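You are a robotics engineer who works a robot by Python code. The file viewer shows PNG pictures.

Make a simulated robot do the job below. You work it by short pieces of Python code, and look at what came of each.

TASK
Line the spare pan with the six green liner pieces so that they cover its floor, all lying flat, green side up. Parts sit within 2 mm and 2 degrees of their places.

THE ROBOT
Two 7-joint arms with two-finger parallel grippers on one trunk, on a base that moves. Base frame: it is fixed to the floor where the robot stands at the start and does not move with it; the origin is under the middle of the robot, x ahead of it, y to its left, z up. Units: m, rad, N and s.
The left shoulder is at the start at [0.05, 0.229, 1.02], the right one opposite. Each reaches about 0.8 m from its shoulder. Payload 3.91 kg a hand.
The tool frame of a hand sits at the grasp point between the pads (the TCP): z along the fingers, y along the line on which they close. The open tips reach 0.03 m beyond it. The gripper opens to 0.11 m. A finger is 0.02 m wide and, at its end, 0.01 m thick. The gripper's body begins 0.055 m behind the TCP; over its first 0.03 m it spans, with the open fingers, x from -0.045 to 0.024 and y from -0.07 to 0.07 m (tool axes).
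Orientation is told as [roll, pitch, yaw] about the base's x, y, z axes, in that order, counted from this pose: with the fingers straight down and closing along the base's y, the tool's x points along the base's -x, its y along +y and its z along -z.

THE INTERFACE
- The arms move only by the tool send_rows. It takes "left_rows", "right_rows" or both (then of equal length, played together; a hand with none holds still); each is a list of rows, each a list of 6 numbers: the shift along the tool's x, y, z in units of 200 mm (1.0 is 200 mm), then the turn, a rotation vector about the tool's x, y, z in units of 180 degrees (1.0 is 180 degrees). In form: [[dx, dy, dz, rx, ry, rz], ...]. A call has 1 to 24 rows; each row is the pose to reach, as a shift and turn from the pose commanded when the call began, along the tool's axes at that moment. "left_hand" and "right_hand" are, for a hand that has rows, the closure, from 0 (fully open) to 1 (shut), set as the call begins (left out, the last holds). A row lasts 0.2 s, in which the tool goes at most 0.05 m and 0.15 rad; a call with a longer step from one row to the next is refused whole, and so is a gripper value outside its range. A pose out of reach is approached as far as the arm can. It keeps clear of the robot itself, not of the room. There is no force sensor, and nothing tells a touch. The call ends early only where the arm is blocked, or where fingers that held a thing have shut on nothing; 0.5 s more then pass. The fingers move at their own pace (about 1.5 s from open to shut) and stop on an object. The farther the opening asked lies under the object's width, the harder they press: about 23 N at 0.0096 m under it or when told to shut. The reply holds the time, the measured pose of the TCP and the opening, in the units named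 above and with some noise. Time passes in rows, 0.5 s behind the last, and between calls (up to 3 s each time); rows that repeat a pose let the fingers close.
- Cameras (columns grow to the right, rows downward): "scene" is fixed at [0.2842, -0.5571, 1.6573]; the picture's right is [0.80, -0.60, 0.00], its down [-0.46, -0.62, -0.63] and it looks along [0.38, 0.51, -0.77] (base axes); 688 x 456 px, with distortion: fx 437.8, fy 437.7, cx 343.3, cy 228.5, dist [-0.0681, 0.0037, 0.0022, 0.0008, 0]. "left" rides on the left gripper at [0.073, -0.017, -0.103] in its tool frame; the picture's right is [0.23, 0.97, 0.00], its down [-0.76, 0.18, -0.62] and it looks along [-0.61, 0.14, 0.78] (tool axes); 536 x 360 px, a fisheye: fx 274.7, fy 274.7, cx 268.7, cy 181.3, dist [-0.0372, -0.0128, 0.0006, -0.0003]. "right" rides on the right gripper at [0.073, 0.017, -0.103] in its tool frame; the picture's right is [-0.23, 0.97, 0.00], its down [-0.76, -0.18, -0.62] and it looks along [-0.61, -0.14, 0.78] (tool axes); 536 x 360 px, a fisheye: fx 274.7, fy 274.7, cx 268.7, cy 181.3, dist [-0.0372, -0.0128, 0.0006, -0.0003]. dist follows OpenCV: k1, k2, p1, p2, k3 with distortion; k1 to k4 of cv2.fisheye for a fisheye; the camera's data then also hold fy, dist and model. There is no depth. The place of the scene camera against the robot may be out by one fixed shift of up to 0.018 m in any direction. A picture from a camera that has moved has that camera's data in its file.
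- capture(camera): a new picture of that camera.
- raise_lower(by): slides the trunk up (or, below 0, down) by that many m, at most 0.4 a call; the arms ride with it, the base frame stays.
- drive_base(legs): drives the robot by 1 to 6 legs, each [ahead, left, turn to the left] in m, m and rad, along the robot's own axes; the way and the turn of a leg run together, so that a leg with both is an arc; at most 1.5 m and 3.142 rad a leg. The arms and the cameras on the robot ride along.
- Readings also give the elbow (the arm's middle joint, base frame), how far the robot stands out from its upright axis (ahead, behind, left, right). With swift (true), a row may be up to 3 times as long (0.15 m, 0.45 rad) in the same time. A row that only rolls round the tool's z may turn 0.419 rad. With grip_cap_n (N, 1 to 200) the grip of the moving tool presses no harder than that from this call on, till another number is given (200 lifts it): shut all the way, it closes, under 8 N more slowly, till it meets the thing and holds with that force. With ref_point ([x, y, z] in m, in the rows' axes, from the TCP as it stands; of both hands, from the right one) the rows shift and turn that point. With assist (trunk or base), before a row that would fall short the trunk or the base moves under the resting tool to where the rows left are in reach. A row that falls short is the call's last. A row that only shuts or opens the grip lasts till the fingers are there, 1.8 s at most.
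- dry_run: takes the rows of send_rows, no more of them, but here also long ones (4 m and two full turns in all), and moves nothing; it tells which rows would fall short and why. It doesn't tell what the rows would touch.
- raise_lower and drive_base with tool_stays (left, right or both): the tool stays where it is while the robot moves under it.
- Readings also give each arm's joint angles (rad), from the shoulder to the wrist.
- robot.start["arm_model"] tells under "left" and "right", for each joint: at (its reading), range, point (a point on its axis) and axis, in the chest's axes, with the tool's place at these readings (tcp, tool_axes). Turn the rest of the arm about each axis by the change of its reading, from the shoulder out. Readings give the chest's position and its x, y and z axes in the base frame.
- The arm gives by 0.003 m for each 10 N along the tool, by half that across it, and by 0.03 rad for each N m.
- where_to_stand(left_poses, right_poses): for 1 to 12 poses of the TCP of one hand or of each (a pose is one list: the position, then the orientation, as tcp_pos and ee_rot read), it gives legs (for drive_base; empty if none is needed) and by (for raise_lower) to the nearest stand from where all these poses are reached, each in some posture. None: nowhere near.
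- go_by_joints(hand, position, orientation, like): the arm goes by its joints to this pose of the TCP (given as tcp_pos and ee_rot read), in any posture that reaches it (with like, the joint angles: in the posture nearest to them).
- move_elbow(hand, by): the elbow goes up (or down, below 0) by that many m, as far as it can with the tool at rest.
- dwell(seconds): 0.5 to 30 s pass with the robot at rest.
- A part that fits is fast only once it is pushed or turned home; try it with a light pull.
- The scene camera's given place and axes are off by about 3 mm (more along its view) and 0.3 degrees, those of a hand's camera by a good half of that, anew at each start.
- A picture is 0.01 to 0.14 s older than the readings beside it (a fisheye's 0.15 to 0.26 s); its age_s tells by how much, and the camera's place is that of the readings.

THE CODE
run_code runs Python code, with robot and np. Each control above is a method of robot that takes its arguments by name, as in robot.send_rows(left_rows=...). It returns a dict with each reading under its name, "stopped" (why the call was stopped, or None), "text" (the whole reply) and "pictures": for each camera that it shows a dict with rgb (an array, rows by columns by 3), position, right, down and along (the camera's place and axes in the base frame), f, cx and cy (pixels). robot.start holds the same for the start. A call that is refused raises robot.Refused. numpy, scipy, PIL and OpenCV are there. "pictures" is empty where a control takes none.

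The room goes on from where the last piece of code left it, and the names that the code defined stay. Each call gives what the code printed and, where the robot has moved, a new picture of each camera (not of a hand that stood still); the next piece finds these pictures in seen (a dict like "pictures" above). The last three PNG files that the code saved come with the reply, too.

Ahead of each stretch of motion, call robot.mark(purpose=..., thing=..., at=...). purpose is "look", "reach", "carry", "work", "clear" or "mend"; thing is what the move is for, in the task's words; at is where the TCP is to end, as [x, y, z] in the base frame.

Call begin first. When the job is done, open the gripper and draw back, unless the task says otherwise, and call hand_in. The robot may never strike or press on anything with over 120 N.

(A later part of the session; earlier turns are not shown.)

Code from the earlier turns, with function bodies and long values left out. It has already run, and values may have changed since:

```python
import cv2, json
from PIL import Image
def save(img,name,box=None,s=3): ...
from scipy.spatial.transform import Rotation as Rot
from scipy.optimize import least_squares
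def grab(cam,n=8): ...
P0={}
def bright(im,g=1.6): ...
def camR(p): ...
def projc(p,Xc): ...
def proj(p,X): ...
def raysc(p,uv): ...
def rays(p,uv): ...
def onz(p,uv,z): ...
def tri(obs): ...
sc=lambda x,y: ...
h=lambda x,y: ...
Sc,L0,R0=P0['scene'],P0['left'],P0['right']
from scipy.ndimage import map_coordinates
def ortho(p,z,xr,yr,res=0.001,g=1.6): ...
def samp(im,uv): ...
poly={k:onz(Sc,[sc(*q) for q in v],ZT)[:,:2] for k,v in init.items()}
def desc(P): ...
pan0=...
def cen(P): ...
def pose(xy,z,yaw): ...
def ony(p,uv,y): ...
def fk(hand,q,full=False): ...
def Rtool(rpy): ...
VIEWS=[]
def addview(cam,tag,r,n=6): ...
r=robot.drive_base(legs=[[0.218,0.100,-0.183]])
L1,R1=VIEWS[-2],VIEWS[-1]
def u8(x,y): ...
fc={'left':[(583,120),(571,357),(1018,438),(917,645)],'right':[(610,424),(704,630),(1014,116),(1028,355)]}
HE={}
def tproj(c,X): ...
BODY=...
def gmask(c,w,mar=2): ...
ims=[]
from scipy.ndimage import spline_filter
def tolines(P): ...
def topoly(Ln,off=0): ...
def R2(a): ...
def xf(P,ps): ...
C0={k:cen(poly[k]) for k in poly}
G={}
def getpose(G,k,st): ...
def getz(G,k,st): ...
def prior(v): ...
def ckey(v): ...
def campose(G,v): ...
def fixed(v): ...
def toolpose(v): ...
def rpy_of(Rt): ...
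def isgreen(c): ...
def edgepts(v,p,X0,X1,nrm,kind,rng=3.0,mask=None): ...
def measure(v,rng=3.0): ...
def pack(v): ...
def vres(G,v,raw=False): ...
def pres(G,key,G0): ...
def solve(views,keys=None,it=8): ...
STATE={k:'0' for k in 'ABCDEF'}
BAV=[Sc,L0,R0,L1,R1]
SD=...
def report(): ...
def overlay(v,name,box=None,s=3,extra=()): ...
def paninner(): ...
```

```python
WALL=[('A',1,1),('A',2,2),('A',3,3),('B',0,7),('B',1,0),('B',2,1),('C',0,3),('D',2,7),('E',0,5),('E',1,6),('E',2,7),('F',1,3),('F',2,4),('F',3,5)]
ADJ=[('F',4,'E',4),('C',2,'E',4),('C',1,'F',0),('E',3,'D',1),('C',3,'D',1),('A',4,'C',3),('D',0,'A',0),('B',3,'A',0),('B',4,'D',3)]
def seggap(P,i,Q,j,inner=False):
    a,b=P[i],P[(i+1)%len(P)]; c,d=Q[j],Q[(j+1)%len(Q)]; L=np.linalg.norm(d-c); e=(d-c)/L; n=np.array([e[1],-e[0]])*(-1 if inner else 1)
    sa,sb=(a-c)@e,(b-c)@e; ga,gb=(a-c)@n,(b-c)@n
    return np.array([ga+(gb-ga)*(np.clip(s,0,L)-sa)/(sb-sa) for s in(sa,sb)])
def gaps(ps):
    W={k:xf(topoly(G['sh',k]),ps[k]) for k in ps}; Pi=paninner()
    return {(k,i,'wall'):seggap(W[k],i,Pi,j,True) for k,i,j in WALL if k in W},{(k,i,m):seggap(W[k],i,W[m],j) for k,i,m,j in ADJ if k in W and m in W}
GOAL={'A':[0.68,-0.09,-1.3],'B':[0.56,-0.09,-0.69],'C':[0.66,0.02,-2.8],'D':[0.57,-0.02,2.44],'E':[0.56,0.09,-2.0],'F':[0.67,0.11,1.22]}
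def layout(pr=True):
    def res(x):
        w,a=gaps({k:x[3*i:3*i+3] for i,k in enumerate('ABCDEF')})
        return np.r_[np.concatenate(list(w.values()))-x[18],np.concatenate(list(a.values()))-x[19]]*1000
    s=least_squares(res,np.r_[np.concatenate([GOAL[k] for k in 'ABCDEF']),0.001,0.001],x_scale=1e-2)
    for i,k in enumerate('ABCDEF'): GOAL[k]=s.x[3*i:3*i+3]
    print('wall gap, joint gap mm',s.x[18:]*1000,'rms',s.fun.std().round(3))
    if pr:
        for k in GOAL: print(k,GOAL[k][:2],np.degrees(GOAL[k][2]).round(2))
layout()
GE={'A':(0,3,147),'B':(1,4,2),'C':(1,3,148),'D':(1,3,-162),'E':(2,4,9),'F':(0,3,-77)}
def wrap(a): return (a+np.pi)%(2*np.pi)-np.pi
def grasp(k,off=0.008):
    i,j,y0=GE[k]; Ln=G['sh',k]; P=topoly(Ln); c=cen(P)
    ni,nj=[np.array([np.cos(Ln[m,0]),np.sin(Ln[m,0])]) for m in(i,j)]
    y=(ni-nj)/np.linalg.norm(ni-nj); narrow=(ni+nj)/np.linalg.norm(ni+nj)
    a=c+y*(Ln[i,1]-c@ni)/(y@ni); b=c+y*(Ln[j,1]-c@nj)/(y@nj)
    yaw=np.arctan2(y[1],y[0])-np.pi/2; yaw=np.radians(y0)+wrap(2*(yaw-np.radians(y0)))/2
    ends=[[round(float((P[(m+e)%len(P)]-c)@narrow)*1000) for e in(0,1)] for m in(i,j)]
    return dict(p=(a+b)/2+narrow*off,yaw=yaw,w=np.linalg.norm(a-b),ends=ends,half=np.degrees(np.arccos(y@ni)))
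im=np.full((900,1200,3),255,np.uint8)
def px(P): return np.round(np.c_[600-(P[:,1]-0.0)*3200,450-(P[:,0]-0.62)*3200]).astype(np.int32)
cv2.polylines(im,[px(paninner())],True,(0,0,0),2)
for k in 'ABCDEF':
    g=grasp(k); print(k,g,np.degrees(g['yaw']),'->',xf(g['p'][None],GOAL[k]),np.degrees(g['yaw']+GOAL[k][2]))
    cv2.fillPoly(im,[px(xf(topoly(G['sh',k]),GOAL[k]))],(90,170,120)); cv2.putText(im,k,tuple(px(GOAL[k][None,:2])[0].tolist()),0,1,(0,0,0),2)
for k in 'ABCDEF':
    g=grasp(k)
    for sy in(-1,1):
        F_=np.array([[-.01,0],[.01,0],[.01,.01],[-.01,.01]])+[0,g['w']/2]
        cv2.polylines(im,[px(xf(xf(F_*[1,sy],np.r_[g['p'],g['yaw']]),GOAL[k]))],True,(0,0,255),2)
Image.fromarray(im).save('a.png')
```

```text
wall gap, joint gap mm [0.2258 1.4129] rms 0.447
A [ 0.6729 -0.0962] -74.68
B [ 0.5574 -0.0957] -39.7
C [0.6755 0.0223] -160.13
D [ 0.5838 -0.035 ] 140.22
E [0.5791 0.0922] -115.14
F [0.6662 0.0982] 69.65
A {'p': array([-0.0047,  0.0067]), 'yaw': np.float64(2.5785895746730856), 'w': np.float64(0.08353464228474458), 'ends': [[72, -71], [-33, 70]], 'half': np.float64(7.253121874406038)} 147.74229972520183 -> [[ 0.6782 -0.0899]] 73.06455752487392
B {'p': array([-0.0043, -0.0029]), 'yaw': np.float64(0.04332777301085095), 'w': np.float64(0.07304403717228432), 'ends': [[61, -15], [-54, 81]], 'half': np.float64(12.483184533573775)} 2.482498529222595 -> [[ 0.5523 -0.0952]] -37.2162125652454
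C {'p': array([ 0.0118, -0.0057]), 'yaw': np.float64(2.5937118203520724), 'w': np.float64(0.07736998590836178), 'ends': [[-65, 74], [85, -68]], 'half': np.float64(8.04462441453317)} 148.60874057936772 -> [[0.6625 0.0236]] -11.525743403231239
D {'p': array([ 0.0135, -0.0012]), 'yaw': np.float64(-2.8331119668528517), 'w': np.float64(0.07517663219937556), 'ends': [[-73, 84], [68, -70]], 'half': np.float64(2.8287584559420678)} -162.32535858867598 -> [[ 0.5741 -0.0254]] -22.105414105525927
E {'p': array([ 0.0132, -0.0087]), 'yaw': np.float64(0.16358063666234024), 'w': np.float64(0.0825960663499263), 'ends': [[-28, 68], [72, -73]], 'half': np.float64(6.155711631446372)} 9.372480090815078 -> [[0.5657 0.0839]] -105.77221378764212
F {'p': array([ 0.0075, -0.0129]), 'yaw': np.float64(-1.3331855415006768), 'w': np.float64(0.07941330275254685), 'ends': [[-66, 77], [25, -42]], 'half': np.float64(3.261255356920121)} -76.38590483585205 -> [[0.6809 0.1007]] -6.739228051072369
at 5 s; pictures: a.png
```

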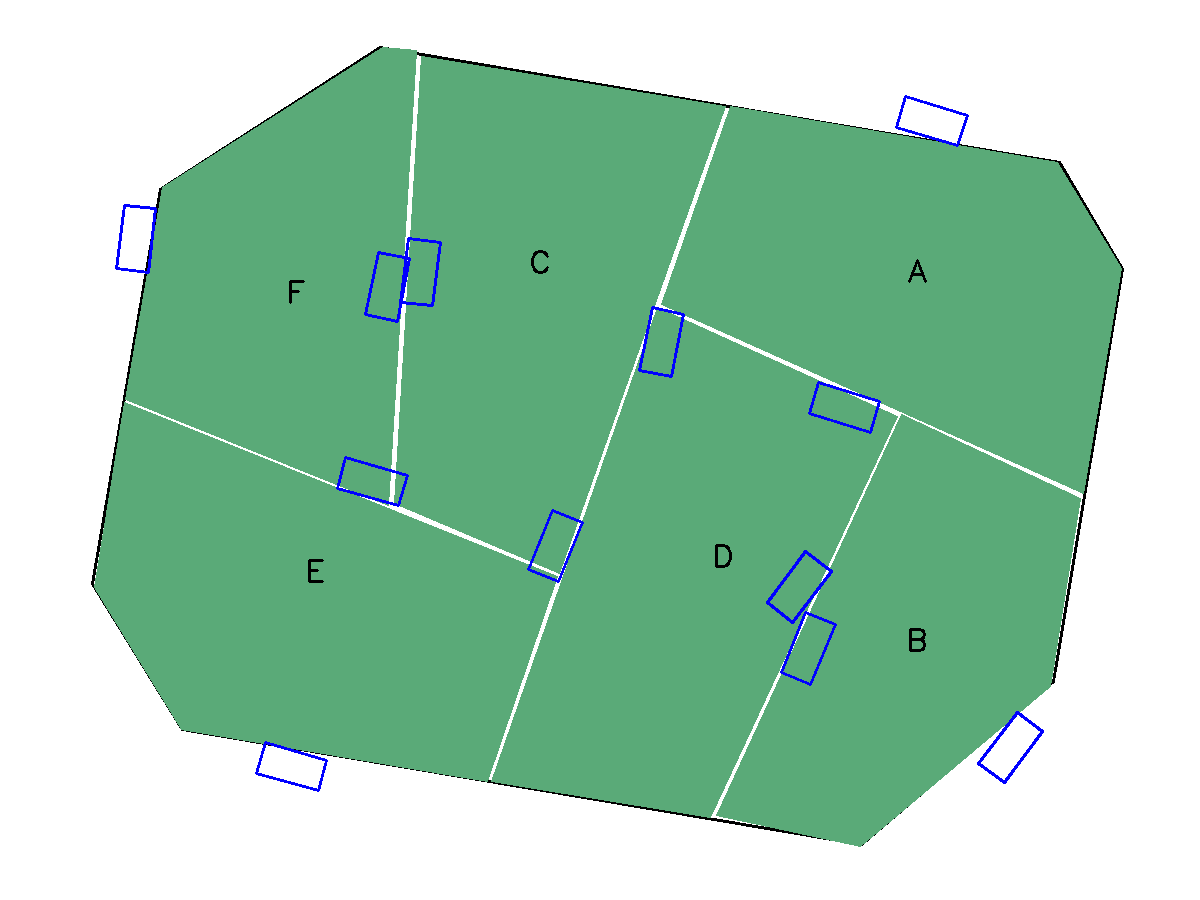

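```python
from scipy.interpolate import PchipInterpolator
LAST=r; EST={}
def cur(hand):
    if hand in EST: return EST[hand].copy()
    return np.r_[LAST[hand+'_tcp_pos'],LAST[hand+'_ee_rot']].astype(float)
def torows(p0,ps):
    R0_=Rtool(p0[3:]); return [np.r_[R0_.T@(p[:3]-p0[:3])/0.2,Rot.from_matrix(R0_.T@Rtool(p[3:])).as_rotvec()/np.pi].tolist() for p in ps]
def mkpath(p0,wps,v,wv):
    W=np.array([p0]+[np.array(w,float) for w in wps])
    W[0,5]=W[1,5]+wrap(W[0,5]-W[1,5])
    d=np.maximum(np.linalg.norm(np.diff(W[:,:3],axis=0),axis=1)/v,np.linalg.norm(np.diff(W[:,3:],axis=0),axis=1)/wv)+1e-6
    s=np.r_[0,np.cumsum(d)]; D=PchipInterpolator(s,W)(np.linspace(0,s[-1],400))
    d=np.maximum(np.linalg.norm(np.diff(D[:,:3],axis=0),axis=1)/v,np.linalg.norm(np.diff(D[:,3:],axis=0),axis=1)/wv)+1e-9
    return D,np.r_[0,np.cumsum(d)]
def plan(v=0.035,wv=0.14,n=None,**hw):
    paths={hd:(cur(hd),*mkpath(cur(hd),w,v,wv)) for hd,w in hw.items()}
    Lm=max(p[2][-1] for p in paths.values())
    def prof(n): i=np.arange(n); return np.minimum(1,np.minimum(i+1,n-i)/2.5)
    if n is None:
        n=1
        while prof(n).sum()<Lm: n+=1
    f=np.cumsum(prof(n))/prof(n).sum()
    return {hd+'_rows':torows(p0,np.stack([np.interp(f*s[-1],s,D[:,j]) for j in range(6)],1)) for hd,(p0,D,s) in paths.items()}
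def clos(w): return float(np.clip(1-w/0.11,0,1))
def run(rows,**kw):
    global LAST
    LAST=robot.send_rows(**rows,**kw)
    for k in rows: EST.pop(k[:-5],None)
    print('t',LAST['time'],'stopped',LAST['stopped'],'chest',LAST['chest position'])
    for k in rows:
        hd=k[:-5]; print(hd,LAST[hd+'_tcp_pos'],LAST[hd+'_ee_rot'],LAST[hd+'_gripper_width'],LAST[hd+'_joint angles'],'elbow',LAST[hd+'_elbow'])
    return LAST
def dry(rows): print(robot.dry_run(**rows)['text'])
def P6(xy,z,yaw): return np.array([xy[0],xy[1],z,0,0,yaw])
def gpose(k,z,ps=None):
    g=grasp(k); ps=np.r_[C0[k],0] if ps is None else ps
    return P6(xf(g['p'][None],ps)[0],z,g['yaw']+ps[2])
rows=plan(right=[gpose('E',0.965)],left=[P6((0.80,0.27),1.08,np.radians(148))]); print(len(rows['left_rows'])); dry(rows)
gE=GOAL['E']+[0.016,-0.003,0]
def dryseq(hand,ps):
    pts=[cur(hand)]
    for p in ps:
        pts+= [ (pts[-1]+p)/2,p]
    dry({hand+'_rows':torows(pts[0],pts[1:])})
dryseq('right',[gpose('E',0.965),gpose('E',0.902),gpose('E',0.95),gpose('E',0.95,gE),gpose('E',0.888,gE),gpose('E',0.95,gE),gpose('F',0.95),gpose('F',0.902),gpose('F',0.95,GOAL['F']),gpose('F',0.888,GOAL['F'])])
```

```text
22
right hand would fall short: row 20, 21, 22 (row 20: joint 7 at its end (1 is at the shoulder); short by 0.017 m and 0.017 rad; another posture of the arm reaches the last pose; with assist the robot looks for a place from which the rows are in reach)
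right hand would fall short: row 2, 3, 4, 5, 6, 8, 9, 10, 11, 12, 13, 18, 19, 20 (row 2: joint 7 at its end (1 is at the shoulder); short by 0.04 m and 0.035 rad; another posture of the arm reaches the last pose; with assist the robot looks for a place from which the rows are in reach)
at 5 s; pictures: scene
```

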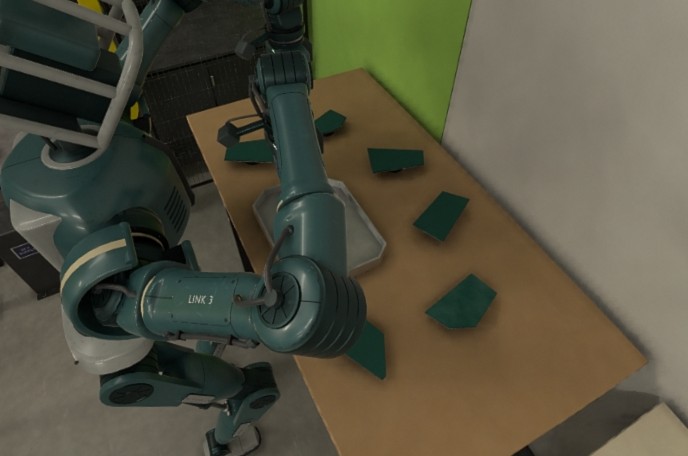

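```python
ScF=fixed(Sc); bx=np.array([0.2256,0.080,-0.182])
def torob(X): return np.c_[(X[:,:2]-bx[:2])@R2(bx[2]),X[:,2]]
def onyr(uv,y):
    o=torob(ScF['position'][None])[0]; d=rays(ScF,uv); d=np.c_[d[:,:2]@R2(bx[2]),d[:,2]]
    return o+d*((y-o[1])/d[:,1])[:,None]
c3=lambda x,y:(x/3,130+y/3)
print('foot',torob(onz(ScF,[c3(778,905),c3(775,945),c3(755,885)],0.02)))
for y in(-0.08,-0.13,-0.18): print(y,onyr([c3(395,792),c3(787,817),c3(470,635),c3(590,668),c3(660,690),c3(805,700),c3(838,800),c3(480,738)],y).round(3).tolist())
def postures(hand,p6,base,zc=1.149):
    """analytic sweep over the elbow's swivel; returns q for each swivel (present wrist branch)"""
    sg=1 if hand=='left' else -1
    Rb=Rot.from_euler('z',base[2]).as_matrix(); X=Rb.T@(p6[:3]-np.r_[base[:2],zc]); Rt=Rb.T@Rtool(p6[3:])
    Wc=X-0.19*Rt[:,2]; Sh=np.array([0.05,sg*0.229,0]); d=Wc-Sh; D=np.linalg.norm(d)
    if D>0.6105: return D,[]
    u=d/D; a=(0.3107**2-0.3007**2+D*D)/(2*D); rr=np.sqrt(0.3107**2-a*a)
    o=np.cross([0,0,1],u)*sg;o/=np.linalg.norm(o); up=np.cross(u,o)*sg; out=[]
    for sw in(0,15,30,45,60):
        E=Sh+a*u+rr*(o*np.cos(np.radians(sw))+up*np.sin(np.radians(sw)))
        f=(Wc-E)/0.3007; ua=(E-Sh)/0.3107; ax=np.cross(ua,f);ax/=np.linalg.norm(ax)
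        f=Rot.from_rotvec(ax*0.0666).apply(f); ua=Rot.from_rotvec(-ax*0.0644).apply(ua)
        out.append((sw,int(np.degrees(np.arctan2(f[1],f[0])+base[2])),round(float(np.arcsin(sg*ua[1])),2)))
    return D,out
def stand(dist,t,turn=0):
    n=np.array([0.983,-0.182]);tt=np.array([0.182,0.983]); return np.r_[n*(0.438-dist)+tt*t,-0.183+np.radians(turn)]
print('edge',onz(ScF,[(191,114),(265,298),(340,455)],0.853)[:,:2]@[0.983,-0.182])
for st in((0.23,0.12,0),(0.165,0.11,0),(0.19,0.06,8)):
    b=stand(*st); print(st,b)
    for k,hd in zip('EFDCAB',['right']*3+['left']*3):
        for nm,p in(('pick',gpose(k,0.902)),('place',gpose(k,0.888,GOAL[k]))):
            D,o=postures(hd,p,b); print(' ',k,nm,'yaw',int(np.degrees(p[5])),round(D,3),o)
```

```text
foot [[ 0.0877 -0.1314  0.02  ]
 [ 0.0693 -0.172   0.02  ]
 [ 0.0706 -0.0981  0.02  ]]
-0.08 [[-0.143, -0.08, 0.578], [0.136, -0.08, 0.136], [-0.016, -0.08, 0.765], [0.043, -0.08, 0.647], [0.082, -0.08, 0.56], [0.197, -0.08, 0.415], [0.196, -0.08, 0.116], [-0.061, -0.08, 0.608]]
-0.13 [[-0.114, -0.13, 0.677], [0.139, -0.13, 0.276], [0.001, -0.13, 0.847], [0.055, -0.13, 0.74], [0.091, -0.13, 0.661], [0.195, -0.13, 0.529], [0.193, -0.13, 0.257], [-0.039, -0.13, 0.705]]
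-0.18 [[-0.085, -0.18, 0.777], [0.142, -0.18, 0.416], [0.018, -0.18, 0.929], [0.067, -0.18, 0.833], [0.099, -0.18, 0.762], [0.192, -0.18, 0.644], [0.191, -0.18, 0.399], [-0.018, -0.18, 0.802]]
edge [0.4493 0.4388 0.4481]
(0.23, 0.12, 0) [ 0.2263  0.0801 -0.183 ]
  E pick yaw 9 0.561 [(0, 6, 0.66), (15, 5, 0.64), (30, 3, 0.59), (45, 0, 0.51), (60, -6, 0.41)]
  E place yaw -105 0.415 [(0, 88, 0.07), (15, 88, 0.03), (30, 87, -0.04), (45, 83, -0.15), (60, 74, -0.28)]
  F pick yaw -76 0.336 [(0, 35, 1.31), (15, 36, 1.25), (30, 35, 1.07), (45, 33, 0.86), (60, 25, 0.63)]
  F place yaw -6 0.52 [(0, 66, -0.09), (15, 65, -0.11), (30, 63, -0.17), (45, 59, -0.25), (60, 51, -0.36)]
  D pick yaw -162 0.656 []
  D place yaw -22 0.371 [(0, 78, 0.42), (15, 80, 0.37), (30, 79, 0.28), (45, 76, 0.15), (60, 68, -0.01)]
  C pick yaw 148 0.654 []
  C place yaw -11 0.446 [(0, -86, 0.32), (15, -86, 0.29), (30, -85, 0.21), (45, -80, 0.09), (60, -71, -0.05)]
  A pick yaw 147 0.309 [(0, -61, 1.33), (15, -62, 1.26), (30, -62, 1.07), (45, -60, 0.85), (60, -55, 0.62)]
  A place yaw 73 0.533 [(0, -80, -0.07), (15, -80, -0.09), (30, -78, -0.14), (45, -73, -0.22), (60, -66, -0.32)]
  B pick yaw 2 0.532 [(0, -34, 0.74), (15, -34, 0.72), (30, -32, 0.65), (45, -27, 0.55), (60, -20, 0.43)]
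  B place yaw -37 0.462 [(0, -104, -0.08), (15, -105, -0.11), (30, -103, -0.18), (45, -98, -0.27), (60, -89, -0.38)]
(0.165, 0.11, 0) [ 0.2884  0.0584 -0.183 ]
  E pick yaw 9 0.496 [(0, 18, 0.87), (15, 18, 0.85), (30, 16, 0.76), (45, 11, 0.64), (60, 3, 0.49)]
  E place yaw -105 0.381 [(0, 100, 0.0), (15, 101, -0.05), (30, 101, -0.12), (45, 97, -0.23), (60, 89, -0.35)]
  F pick yaw -76 0.272 [(0, 40, 1.44), (15, 42, 1.36), (30, 43, 1.14), (45, 43, 0.9), (60, 40, 0.66)]
  F place yaw -6 0.479 [(0, 78, -0.08), (15, 78, -0.11), (30, 76, -0.18), (45, 72, -0.27), (60, 63, -0.38)]
  D pick yaw -162 0.595 [(0, 19, 0.08), (15, 19, 0.06), (30, 17, 0.03), (45, 14, -0.01), (60, 11, -0.07)]
  D place yaw -22 0.324 [(0, 92, 0.38), (15, 94, 0.32), (30, 94, 0.22), (45, 92, 0.09), (60, 87, -0.07)]
  C pick yaw 148 0.589 [(0, -41, 0.13), (15, -41, 0.12), (30, -39, 0.09), (45, -36, 0.04), (60, -32, -0.03)]
  C place yaw -11 0.385 [(0, -97, 0.4), (15, -98, 0.35), (30, -98, 0.26), (45, -94, 0.13), (60, -86, -0.02)]
  A pick yaw 147 0.251 [(0, -61, 1.48), (15, -64, 1.4), (30, -65, 1.16), (45, -66, 0.92), (60, -65, 0.68)]
  A place yaw 73 0.477 [(0, -94, 0.03), (15, -94, -0.0), (30, -92, -0.07), (45, -87, -0.16), (60, -79, -0.28)]
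  B pick yaw 2 0.47 [(0, -42, 0.96), (15, -42, 0.93), (30, -40, 0.83), (45, -35, 0.69), (60, -26, 0.52)]
  B place yaw -37 0.414 [(0, -117, -0.07), (15, -118, -0.11), (30, -116, -0.18), (45, -112, -0.28), (60, -103, -0.39)]
(0.19, 0.06, 8) [ 0.2547  0.0138 -0.0434]
  E pick yaw 9 0.483 [(0, 25, 0.97), (15, 25, 0.94), (30, 22, 0.84), (45, 17, 0.71), (60, 9, 0.55)]
  E place yaw -105 0.411 [(0, 101, 0.01), (15, 101, -0.04), (30, 100, -0.11), (45, 96, -0.21), (60, 87, -0.33)]
  F pick yaw -76 0.256 [(0, 50, 1.45), (15, 53, 1.37), (30, 54, 1.14), (45, 55, 0.9), (60, 53, 0.66)]
  F place yaw -6 0.505 [(0, 78, -0.07), (15, 78, -0.11), (30, 76, -0.16), (45, 71, -0.25), (60, 63, -0.36)]
  D pick yaw -162 0.599 [(0, 21, 0.12), (15, 21, 0.11), (30, 19, 0.08), (45, 17, 0.04), (60, 14, -0.02)]
  D place yaw -22 0.346 [(0, 95, 0.37), (15, 97, 0.32), (30, 97, 0.22), (45, 94, 0.09), (60, 87, -0.07)]
  C pick yaw 148 0.638 []
  C place yaw -11 0.416 [(0, -84, 0.36), (15, -84, 0.32), (30, -83, 0.23), (45, -79, 0.11), (60, -70, -0.04)]
  A pick yaw 147 0.32 [(0, -49, 1.34), (15, -51, 1.28), (30, -51, 1.09), (45, -48, 0.87), (60, -42, 0.64)]
  A place yaw 73 0.496 [(0, -82, -0.01), (15, -82, -0.04), (30, -80, -0.11), (45, -75, -0.2), (60, -67, -0.31)]
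  B pick yaw 2 0.537 [(0, -27, 0.69), (15, -27, 0.67), (30, -25, 0.61), (45, -20, 0.51), (60, -13, 0.39)]
  B place yaw -37 0.417 [(0, -106, -0.04), (15, -107, -0.08), (30, -106, -0.15), (45, -101, -0.25), (60, -93, -0.37)]
at 5 s; pictures: none, as the robot has not moved
```

```python
robot.mark(purpose='reach',thing='green liner piece',at=gpose('E',0.902)[:3].tolist())
LAST=robot.drive_base(legs=[[0.075,-0.02,0]]); print(LAST['text'])
for c in ('left','right'):
    v=addview(c,'stand2',LAST); v['st']=dict(STATE); BAV.append(v)
def upd(vs,full=True):
    for rng in(3.5,2):
        for v in vs: measure(v,rng)
        solve(vs,[ckey(v) for v in vs])
    global SD
    if full:
        for v in BAV: measure(v,1.5)
        SD=solve(BAV)
upd(BAV[-2:]); report()
rows=plan(right=[gpose('E',0.965)],left=[P6((0.80,0.27),1.08,np.radians(148))]); print(len(rows['left_rows'])); dry(rows)
dryseq('right',[gpose('E',0.965),gpose('E',0.902),gpose('E',0.95),gpose('E',0.95,gE),gpose('E',0.888,gE),gpose('E',0.95,gE),gpose('F',0.95),gpose('F',0.902),gpose('F',0.95,GOAL['F']),gpose('F',0.888,GOAL['F'])])
```

```text
time: 5.9
left_tcp_pos: [0.7128, 0.0641, 1.1746]
left_ee_rot: [-0.003, 0.0, -0.18]
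left_gripper_width: 0.11
left_joint angles: [2.166, 0.497, -1.637, 1.67, -1.026, 1.733, -1.939]
left_elbow: [0.6397, 0.3484, 1.3043]
right_tcp_pos: [0.5818, -0.1608, 1.1704]
right_ee_rot: [-0.001, 0.0, -0.182]
right_gripper_width: 0.11
right_joint angles: [2.279, 0.78, -1.618, 2.054, -0.911, 1.73, -1.826]
right_elbow: [0.4415, -0.4193, 1.3003]
trunk travel left (down, up): [-0.369, 0.134]
robot x, y, heading: [0.2965, 0.0449, -0.181]
stands out: [0.452, 0.295, 0.42, 0.493]
chest position: [0.2959, 0.0463, 1.1482]
chest axes: [[0.9835, -0.1808, -0.0004], [0.1808, 0.9835, 0.0001], [0.0004, -0.0002, 1.0]]
('z', 'stand') [0.8748] [0.0008]
('z', 'rim') [0.8772] [0.0008]
('z', 'in') [0.866] None
('tw',) [0.0052] [0.0001]
('bias', 'scene') [0.0927] [0.048]
('bias', 'left') [0.3039] [0.0521]
('bias', 'right') [0.2948] [0.0482]
scene start 175 mad px 0.11 [-2.9 -9.   1.4 -3.  -1.8  1.3]
left start 82 mad px 0.10 [ 0.2  0.2 -0.4  2.5  0.7  0.2]
right start 56 mad px 0.11 [ 0.8 -0.5 -0.9  0.7  1.1 -1.1]
left stand1 122 mad px 0.09 [-0.7 -0.4  0.1  3.  -0.2 -0.2]
right stand1 133 mad px 0.07 [-0.7  0.5  0.8  1.1  2.  -0.3]
left stand2 115 mad px 0.08 [-0.  -0.9 -0.3  2.1  0.7  0.6]
right stand2 130 mad px 0.08 [0.  1.1 0.6 1.  2.6 0.2]
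A len [144.6  71.2  38.9 104.   65.4] ang [ 95.2  75.2 140.3 130.   99.4] dir [ -39.5   65.3  105.1  155.1 -124.3] area 108.5
B len [ 47.9  75.3  59.5  61.5 139.1] ang [ 73.4 131.6 139.2 105.7  90.2] dir [ -58.6  -10.2   30.6  104.9 -165.3] area 85.2
C len [ 96.6 140.5  55.8 154.2] ang [ 79.9  83.8 108.8  87.5] dir [-119.3  -23.1   48.1  140.6] area 110.4
D len [ 81.5 157.6  69.8 137. ] ang [ 90.7  84.1  79.4 105.8] dir [ -75.6   20.3  120.9 -164.9] area 109.8
E len [ 58.6  52.3  96.1  68.1 145.9] ang [ 77.5 139.3 130.8 100.3  92.1] dir [ -74.3  -33.6   15.6   95.3 -176.8] area 106.7
F len [142.   10.8  81.1  67.2  88.6] ang [ 71.6  91.9 142.1 132.6 101.9] dir [-73.1  15.   52.9 100.3 178.4] area 86.1
pan len [ 82.9 134.6  43.7 220.1  86.3 129.5  58.1 220.5] ang [129.9 140.1 139.9 130.  137.5 132.6 138.7 131.2] dir [ -49.6   -9.7   30.4   80.4  122.8  170.3 -148.5  -99.6] area 673.5
22
every row is in reach
right hand would fall short: row 18 (row 18: the arm would meet the other arm; short by 0.061 m and 0.175 rad; another posture of the arm reaches the last pose; with assist the robot looks for a place from which the rows are in reach)
at 6 s; pictures: scene, right, left
```

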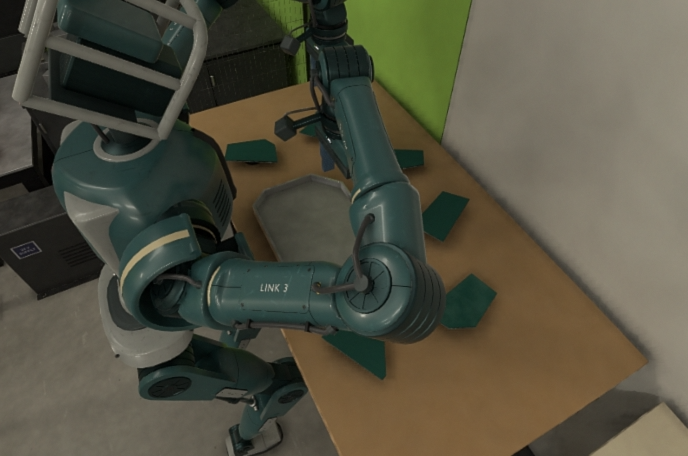

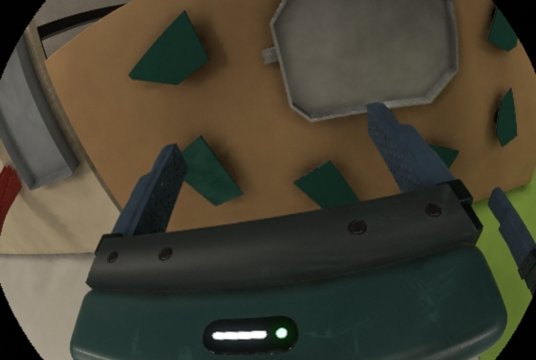

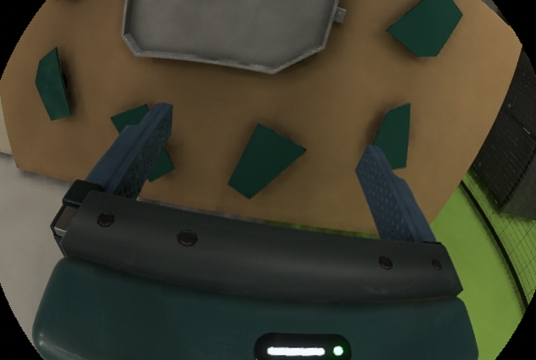

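```python
robot.mark(purpose='reach',thing='green liner piece (near left corner)',at=gpose('E',0.902)[:3].tolist())
rows=plan(right=[gpose('E',0.945)],left=[P6((0.83,0.26),1.04,np.radians(148))])
run(rows,right_hand=clos(0.10),left_hand=clos(0.10))
def look(hands,tag,st=None,full=True):
    vs=[]
    for c in hands:
        v=addview(c,tag,LAST); v['st']=dict(STATE if st is None else st); BAV.append(v); vs.append(v)
    upd(vs,full)
    for v in vs:
        t,Rt=toolpose(v); print(v['cam'],'tool by vision',t,rpy_of(Rt),'corr',(G[ckey(v)]*1000).round(1))
    return vs
vl,vr=look(['left','right'],'hoverE'); report()
overlay(vl,'a.png',(0,0,536,250),3);overlay(vr,'b.png',(0,0,536,250),3); save(bright(vr['rgbf']),'c.png',(140,0,420,220),5)
```

```text
t 10.7 stopped None chest [0.296, 0.0464, 1.1484]
right [0.7529, -0.3577, 0.9438] [0.0, 0.003, 0.168] 0.1001 [1.737, 0.876, -1.869, 1.457, -1.443, 1.419, -2.936] elbow [0.4724, -0.4476, 1.1783]
left [0.83, 0.2591, 1.0405] [0.0, 0.001, 2.583] 0.1 [2.169, 0.883, -2.162, 1.613, -1.208, 1.457, 0.22] elbow [0.6033, 0.4547, 1.2591]
left tool by vision [0.8305 0.2584 1.039 ] [-0.0048 -0.0026  2.5826] corr [ 0.5 -1.3 -1.6  6.   0.5 -0.4]
right tool by vision [ 0.7535 -0.3585  0.9436] [0.0005 0.0056 0.1576] corr [  0.9  -0.   -0.    0.1   2.7 -10.4]
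('z', 'stand') [0.8751] [0.0005]
('z', 'rim') [0.8778] [0.0005]
('z', 'in') [0.866] None
('tw',) [0.0052] [0.0001]
('bias', 'scene') [0.1607] [0.0385]
('bias', 'left') [0.3749] [0.043]
('bias', 'right') [0.3561] [0.0392]
scene start 175 mad px 0.11 [-2.3 -8.8  1.4 -2.8 -2.2  2.8]
left start 82 mad px 0.08 [ 0.1  0.1 -0.1  3.   0.5  2. ]
right start 55 mad px 0.11 [ 0.9 -0.4 -0.7  1.   0.4  0.5]
left stand1 122 mad px 0.09 [-1.1 -0.2  0.6  4.  -1.1  1.5]
right stand1 133 mad px 0.09 [-0.7  0.6  0.9  1.9  1.4  1.6]
left stand2 116 mad px 0.08 [-0.6 -0.7  0.2  3.4 -0.4  2.3]
right stand2 129 mad px 0.09 [-0.   1.4  0.7  1.6  1.7  2.1]
left hoverE 106 mad px 0.07 [ 0.5 -1.3 -1.6  6.   0.5 -0.4]
right hoverE 61 mad px 0.05 [  0.9  -0.   -0.    0.1   2.7 -10.4]
A len [144.6  71.2  38.7 104.2  65.1] ang [ 95.4  75.  140.5 129.8  99.3] dir [ -39.6   65.4  104.9  155.1 -124.2] area 108.2
B len [ 46.8  77.4  57.8  61.7 137.6] ang [ 74.5 130.  139.9 104.6  91. ] dir [ -59.6   -9.6   30.5  105.9 -165.1] area 84.3
C len [ 97.  140.5  55.7 153.9] ang [ 80.2  83.3 109.1  87.4] dir [-119.4  -22.8   48.1  140.7] area 110.5
D len [ 81.2 157.2  69.6 136.7] ang [ 90.5  84.3  79.3 106. ] dir [ -75.3   20.4  121.1 -164.8] area 109.2
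E len [ 58.3  51.6  96.6  67.5 145.9] ang [ 77.5 139.3 131.  100.   92.2] dir [ -74.2  -33.5   15.4   95.4 -176.8] area 105.9
F len [141.6  10.6  81.   66.9  88.3] ang [ 71.5  92.4 141.7 132.5 101.9] dir [-73.   14.6  53.  100.4 178.5] area 85.4
pan len [ 82.8 134.4  43.4 220.2  86.4 129.5  58.  220.4] ang [129.9 140.2 140.1 129.9 137.4 132.6 138.7 131.2] dir [ -49.4   -9.6   30.3   80.4  123.   170.4 -148.4  -99.5] area 672.8
at 11 s; pictures: scene, right, left, a.png, b.png, c.png
```

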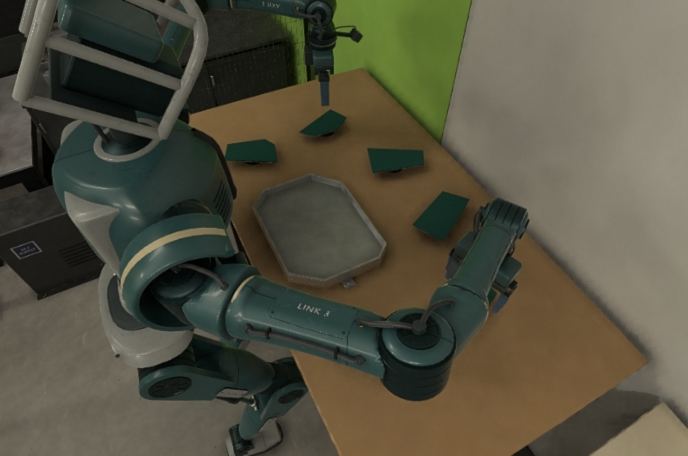

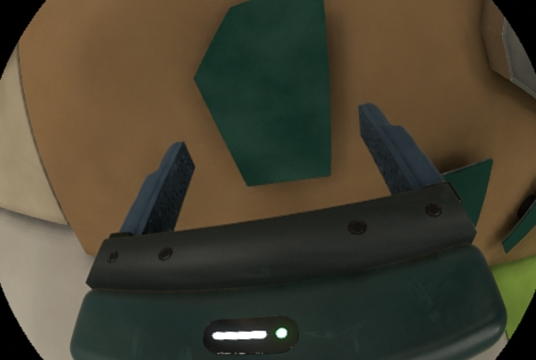

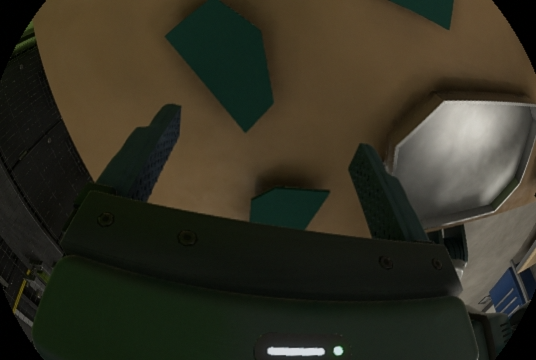

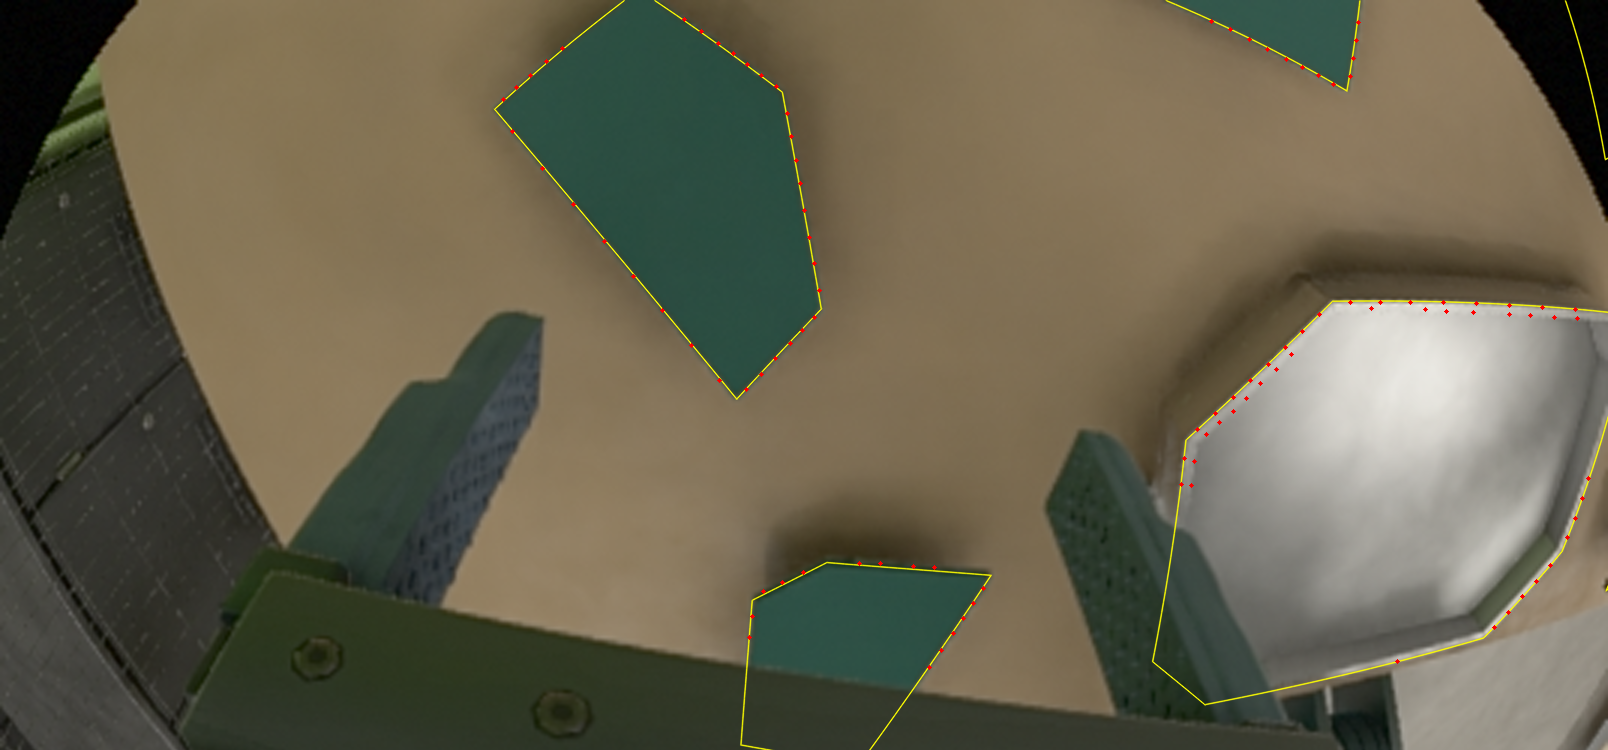

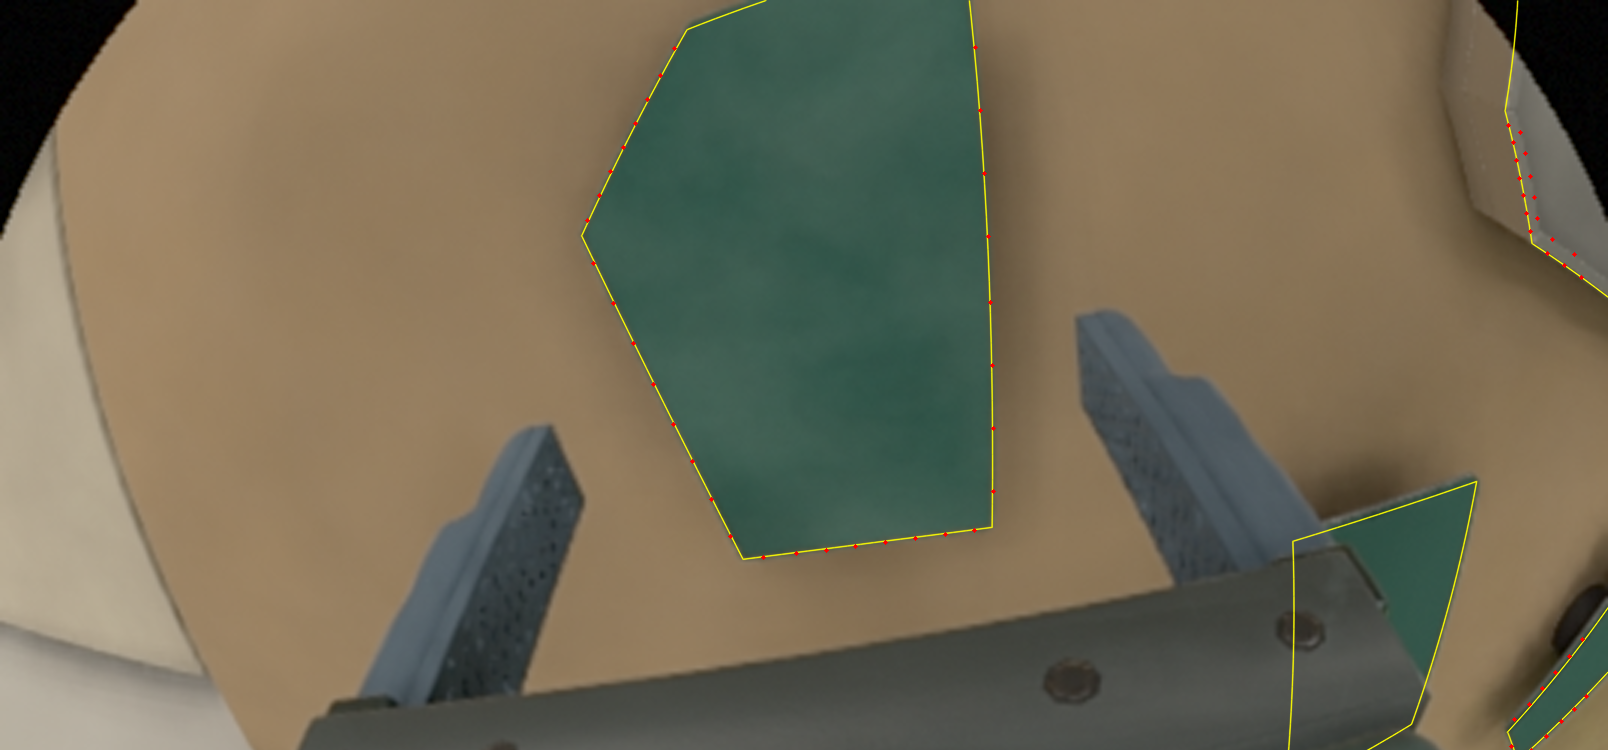

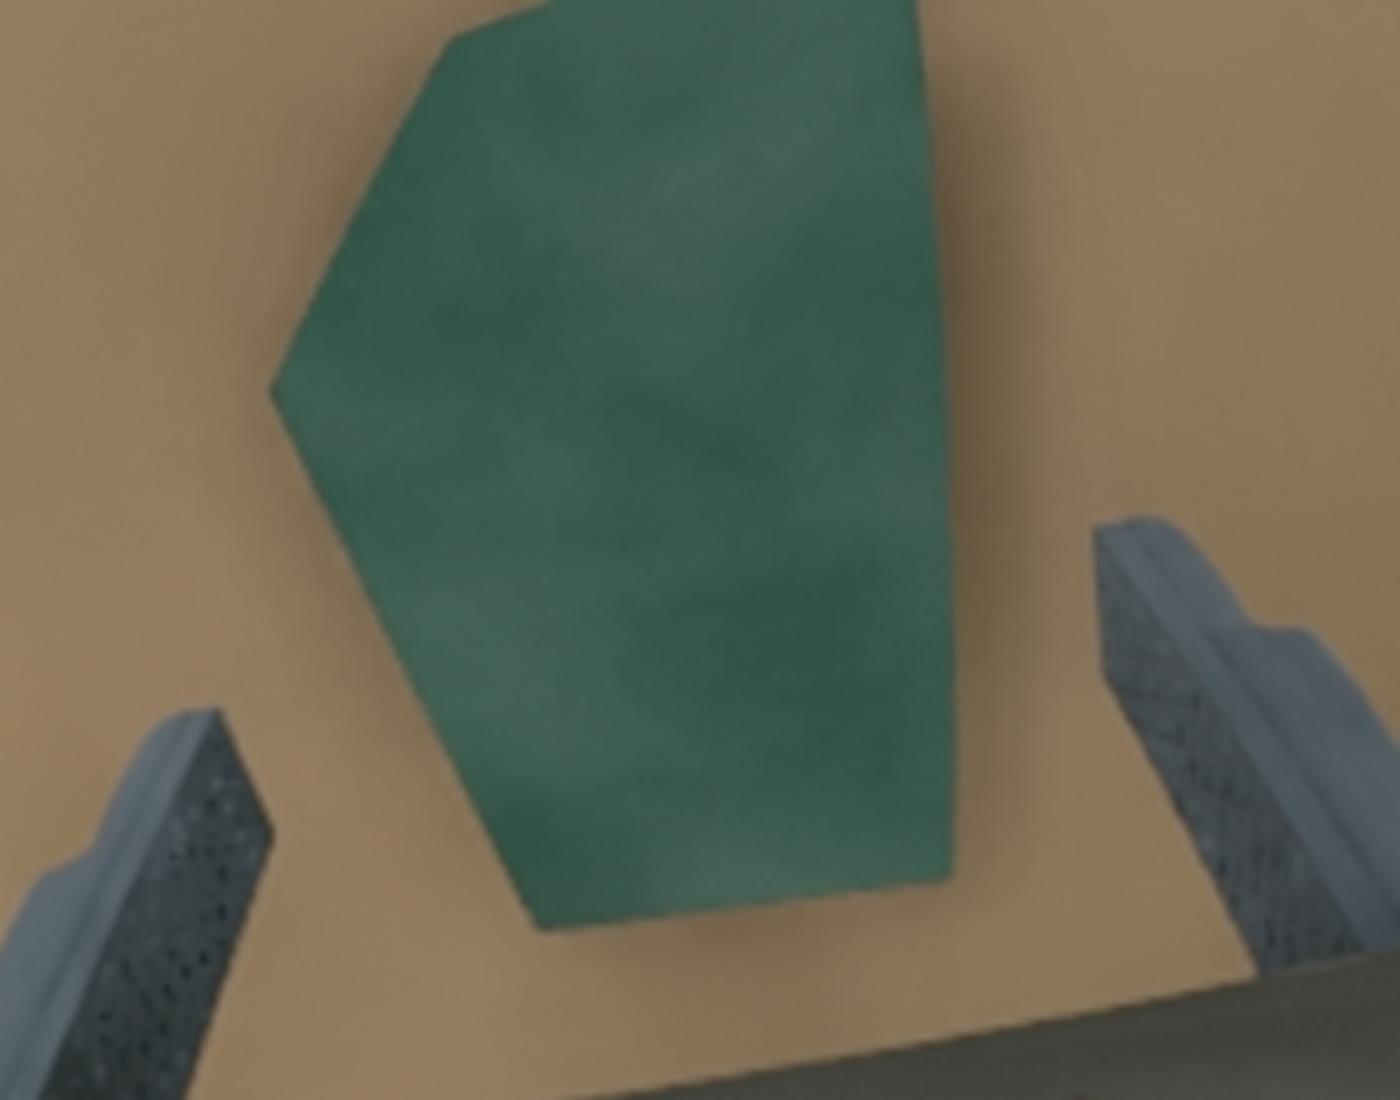

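```python
def pres(G,key,G0):
    x=G[key].ravel()
    if key[0]=='cam': return x/(np.r_[[.01]*3,[.005]*3] if key[1]=='scene' else np.r_[[.0008]*3,.003,.003,.006])
    if key[0]=='bias': return x/0.3
    if key[0]=='sh': return ((G[key]-G0[key])/[0.1,0.005]).ravel()
    if key[0]=='ps': return (x-G0[key])/[0.02,0.02,0.2]
    return (x-G0[key].ravel())/0.005
SD=solve(BAV); print({k:G[k] for k in G if k[0] in('z','bias','tw')})
def facade(v,a,b,z0,z1,res=1e-4,w=700):
    p=fixed(v); s=np.linspace(0,1,w); zs=np.arange(z1,z0,-res)
    XY=a+s[:,None]*(b-a); X=np.concatenate([np.c_[XY,np.full(w,z)] for z in zs])
    uv=proj(p,X).reshape(len(zs),w,2).astype(np.float32)
    im=bright(np.clip(cv2.remap(v['rgbf'],uv[...,0],uv[...,1],cv2.INTER_CUBIC),0,255),1.8)
    for z in np.arange(np.ceil(z0*500)/500,z1,0.002):
        y=int((z1-z)/res); cv2.line(im,(0,y),(15,y),(255,255,0)); cv2.line(im,(w//2,y),(w//2+5,y),(255,255,0));cv2.line(im,(w-15,y),(w,y),(255,255,0)); cv2.putText(im,'%d'%round(z*1000),(17,y+4),0,0.4,(255,255,0))
    return im
def wp(k,st=None): return xf(topoly(G['sh',k]),getpose(G,k,st or STATE[k]))
ims=[facade(vr,wp('D')[0],wp('D')[1],0.866,0.882),facade(vr,wp('C')[1],wp('C')[2],0.866,0.882),facade(vl,wp('A')[1],wp('A')[2],0.866,0.882),facade(R1,wp('A')[0],wp('A')[1],0.866,0.882)]
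Image.fromarray(np.vstack([np.hstack(ims[:2]),np.hstack(ims[2:])])).save('a.png')
Pi=topoly(G['sh','pan'],-0.0045)+C0['pan'];Po=wp('pan')
ims=[facade(vl,Pi[0],Pi[1],0.846,0.886),facade(vl,Pi[7],Pi[0],0.846,0.886),facade(L0,Pi[3],Pi[4],0.846,0.886),facade(L1,Pi[2],Pi[3],0.846,0.886),facade(vr,Po[2],Po[3],0.846,0.886),facade(vl,Po[3],Po[4],0.846,0.886)]
Image.fromarray(np.vstack([np.hstack(ims[i:i+2]) for i in(0,2,4)])).save('b.png')
save(bright(vr['rgbf']),'c.png',(430,140,536,260),9)
```

```text
{('z', 'stand'): array([0.8754]), ('z', 'rim'): array([0.8781]), ('z', 'in'): array([0.866]), ('tw',): array([0.0052]), ('bias', 'scene'): array([0.3063]), ('bias', 'left'): array([0.5591]), ('bias', 'right'): array([0.5307])}
at 11 s; pictures: a.png, b.png, c.png
```

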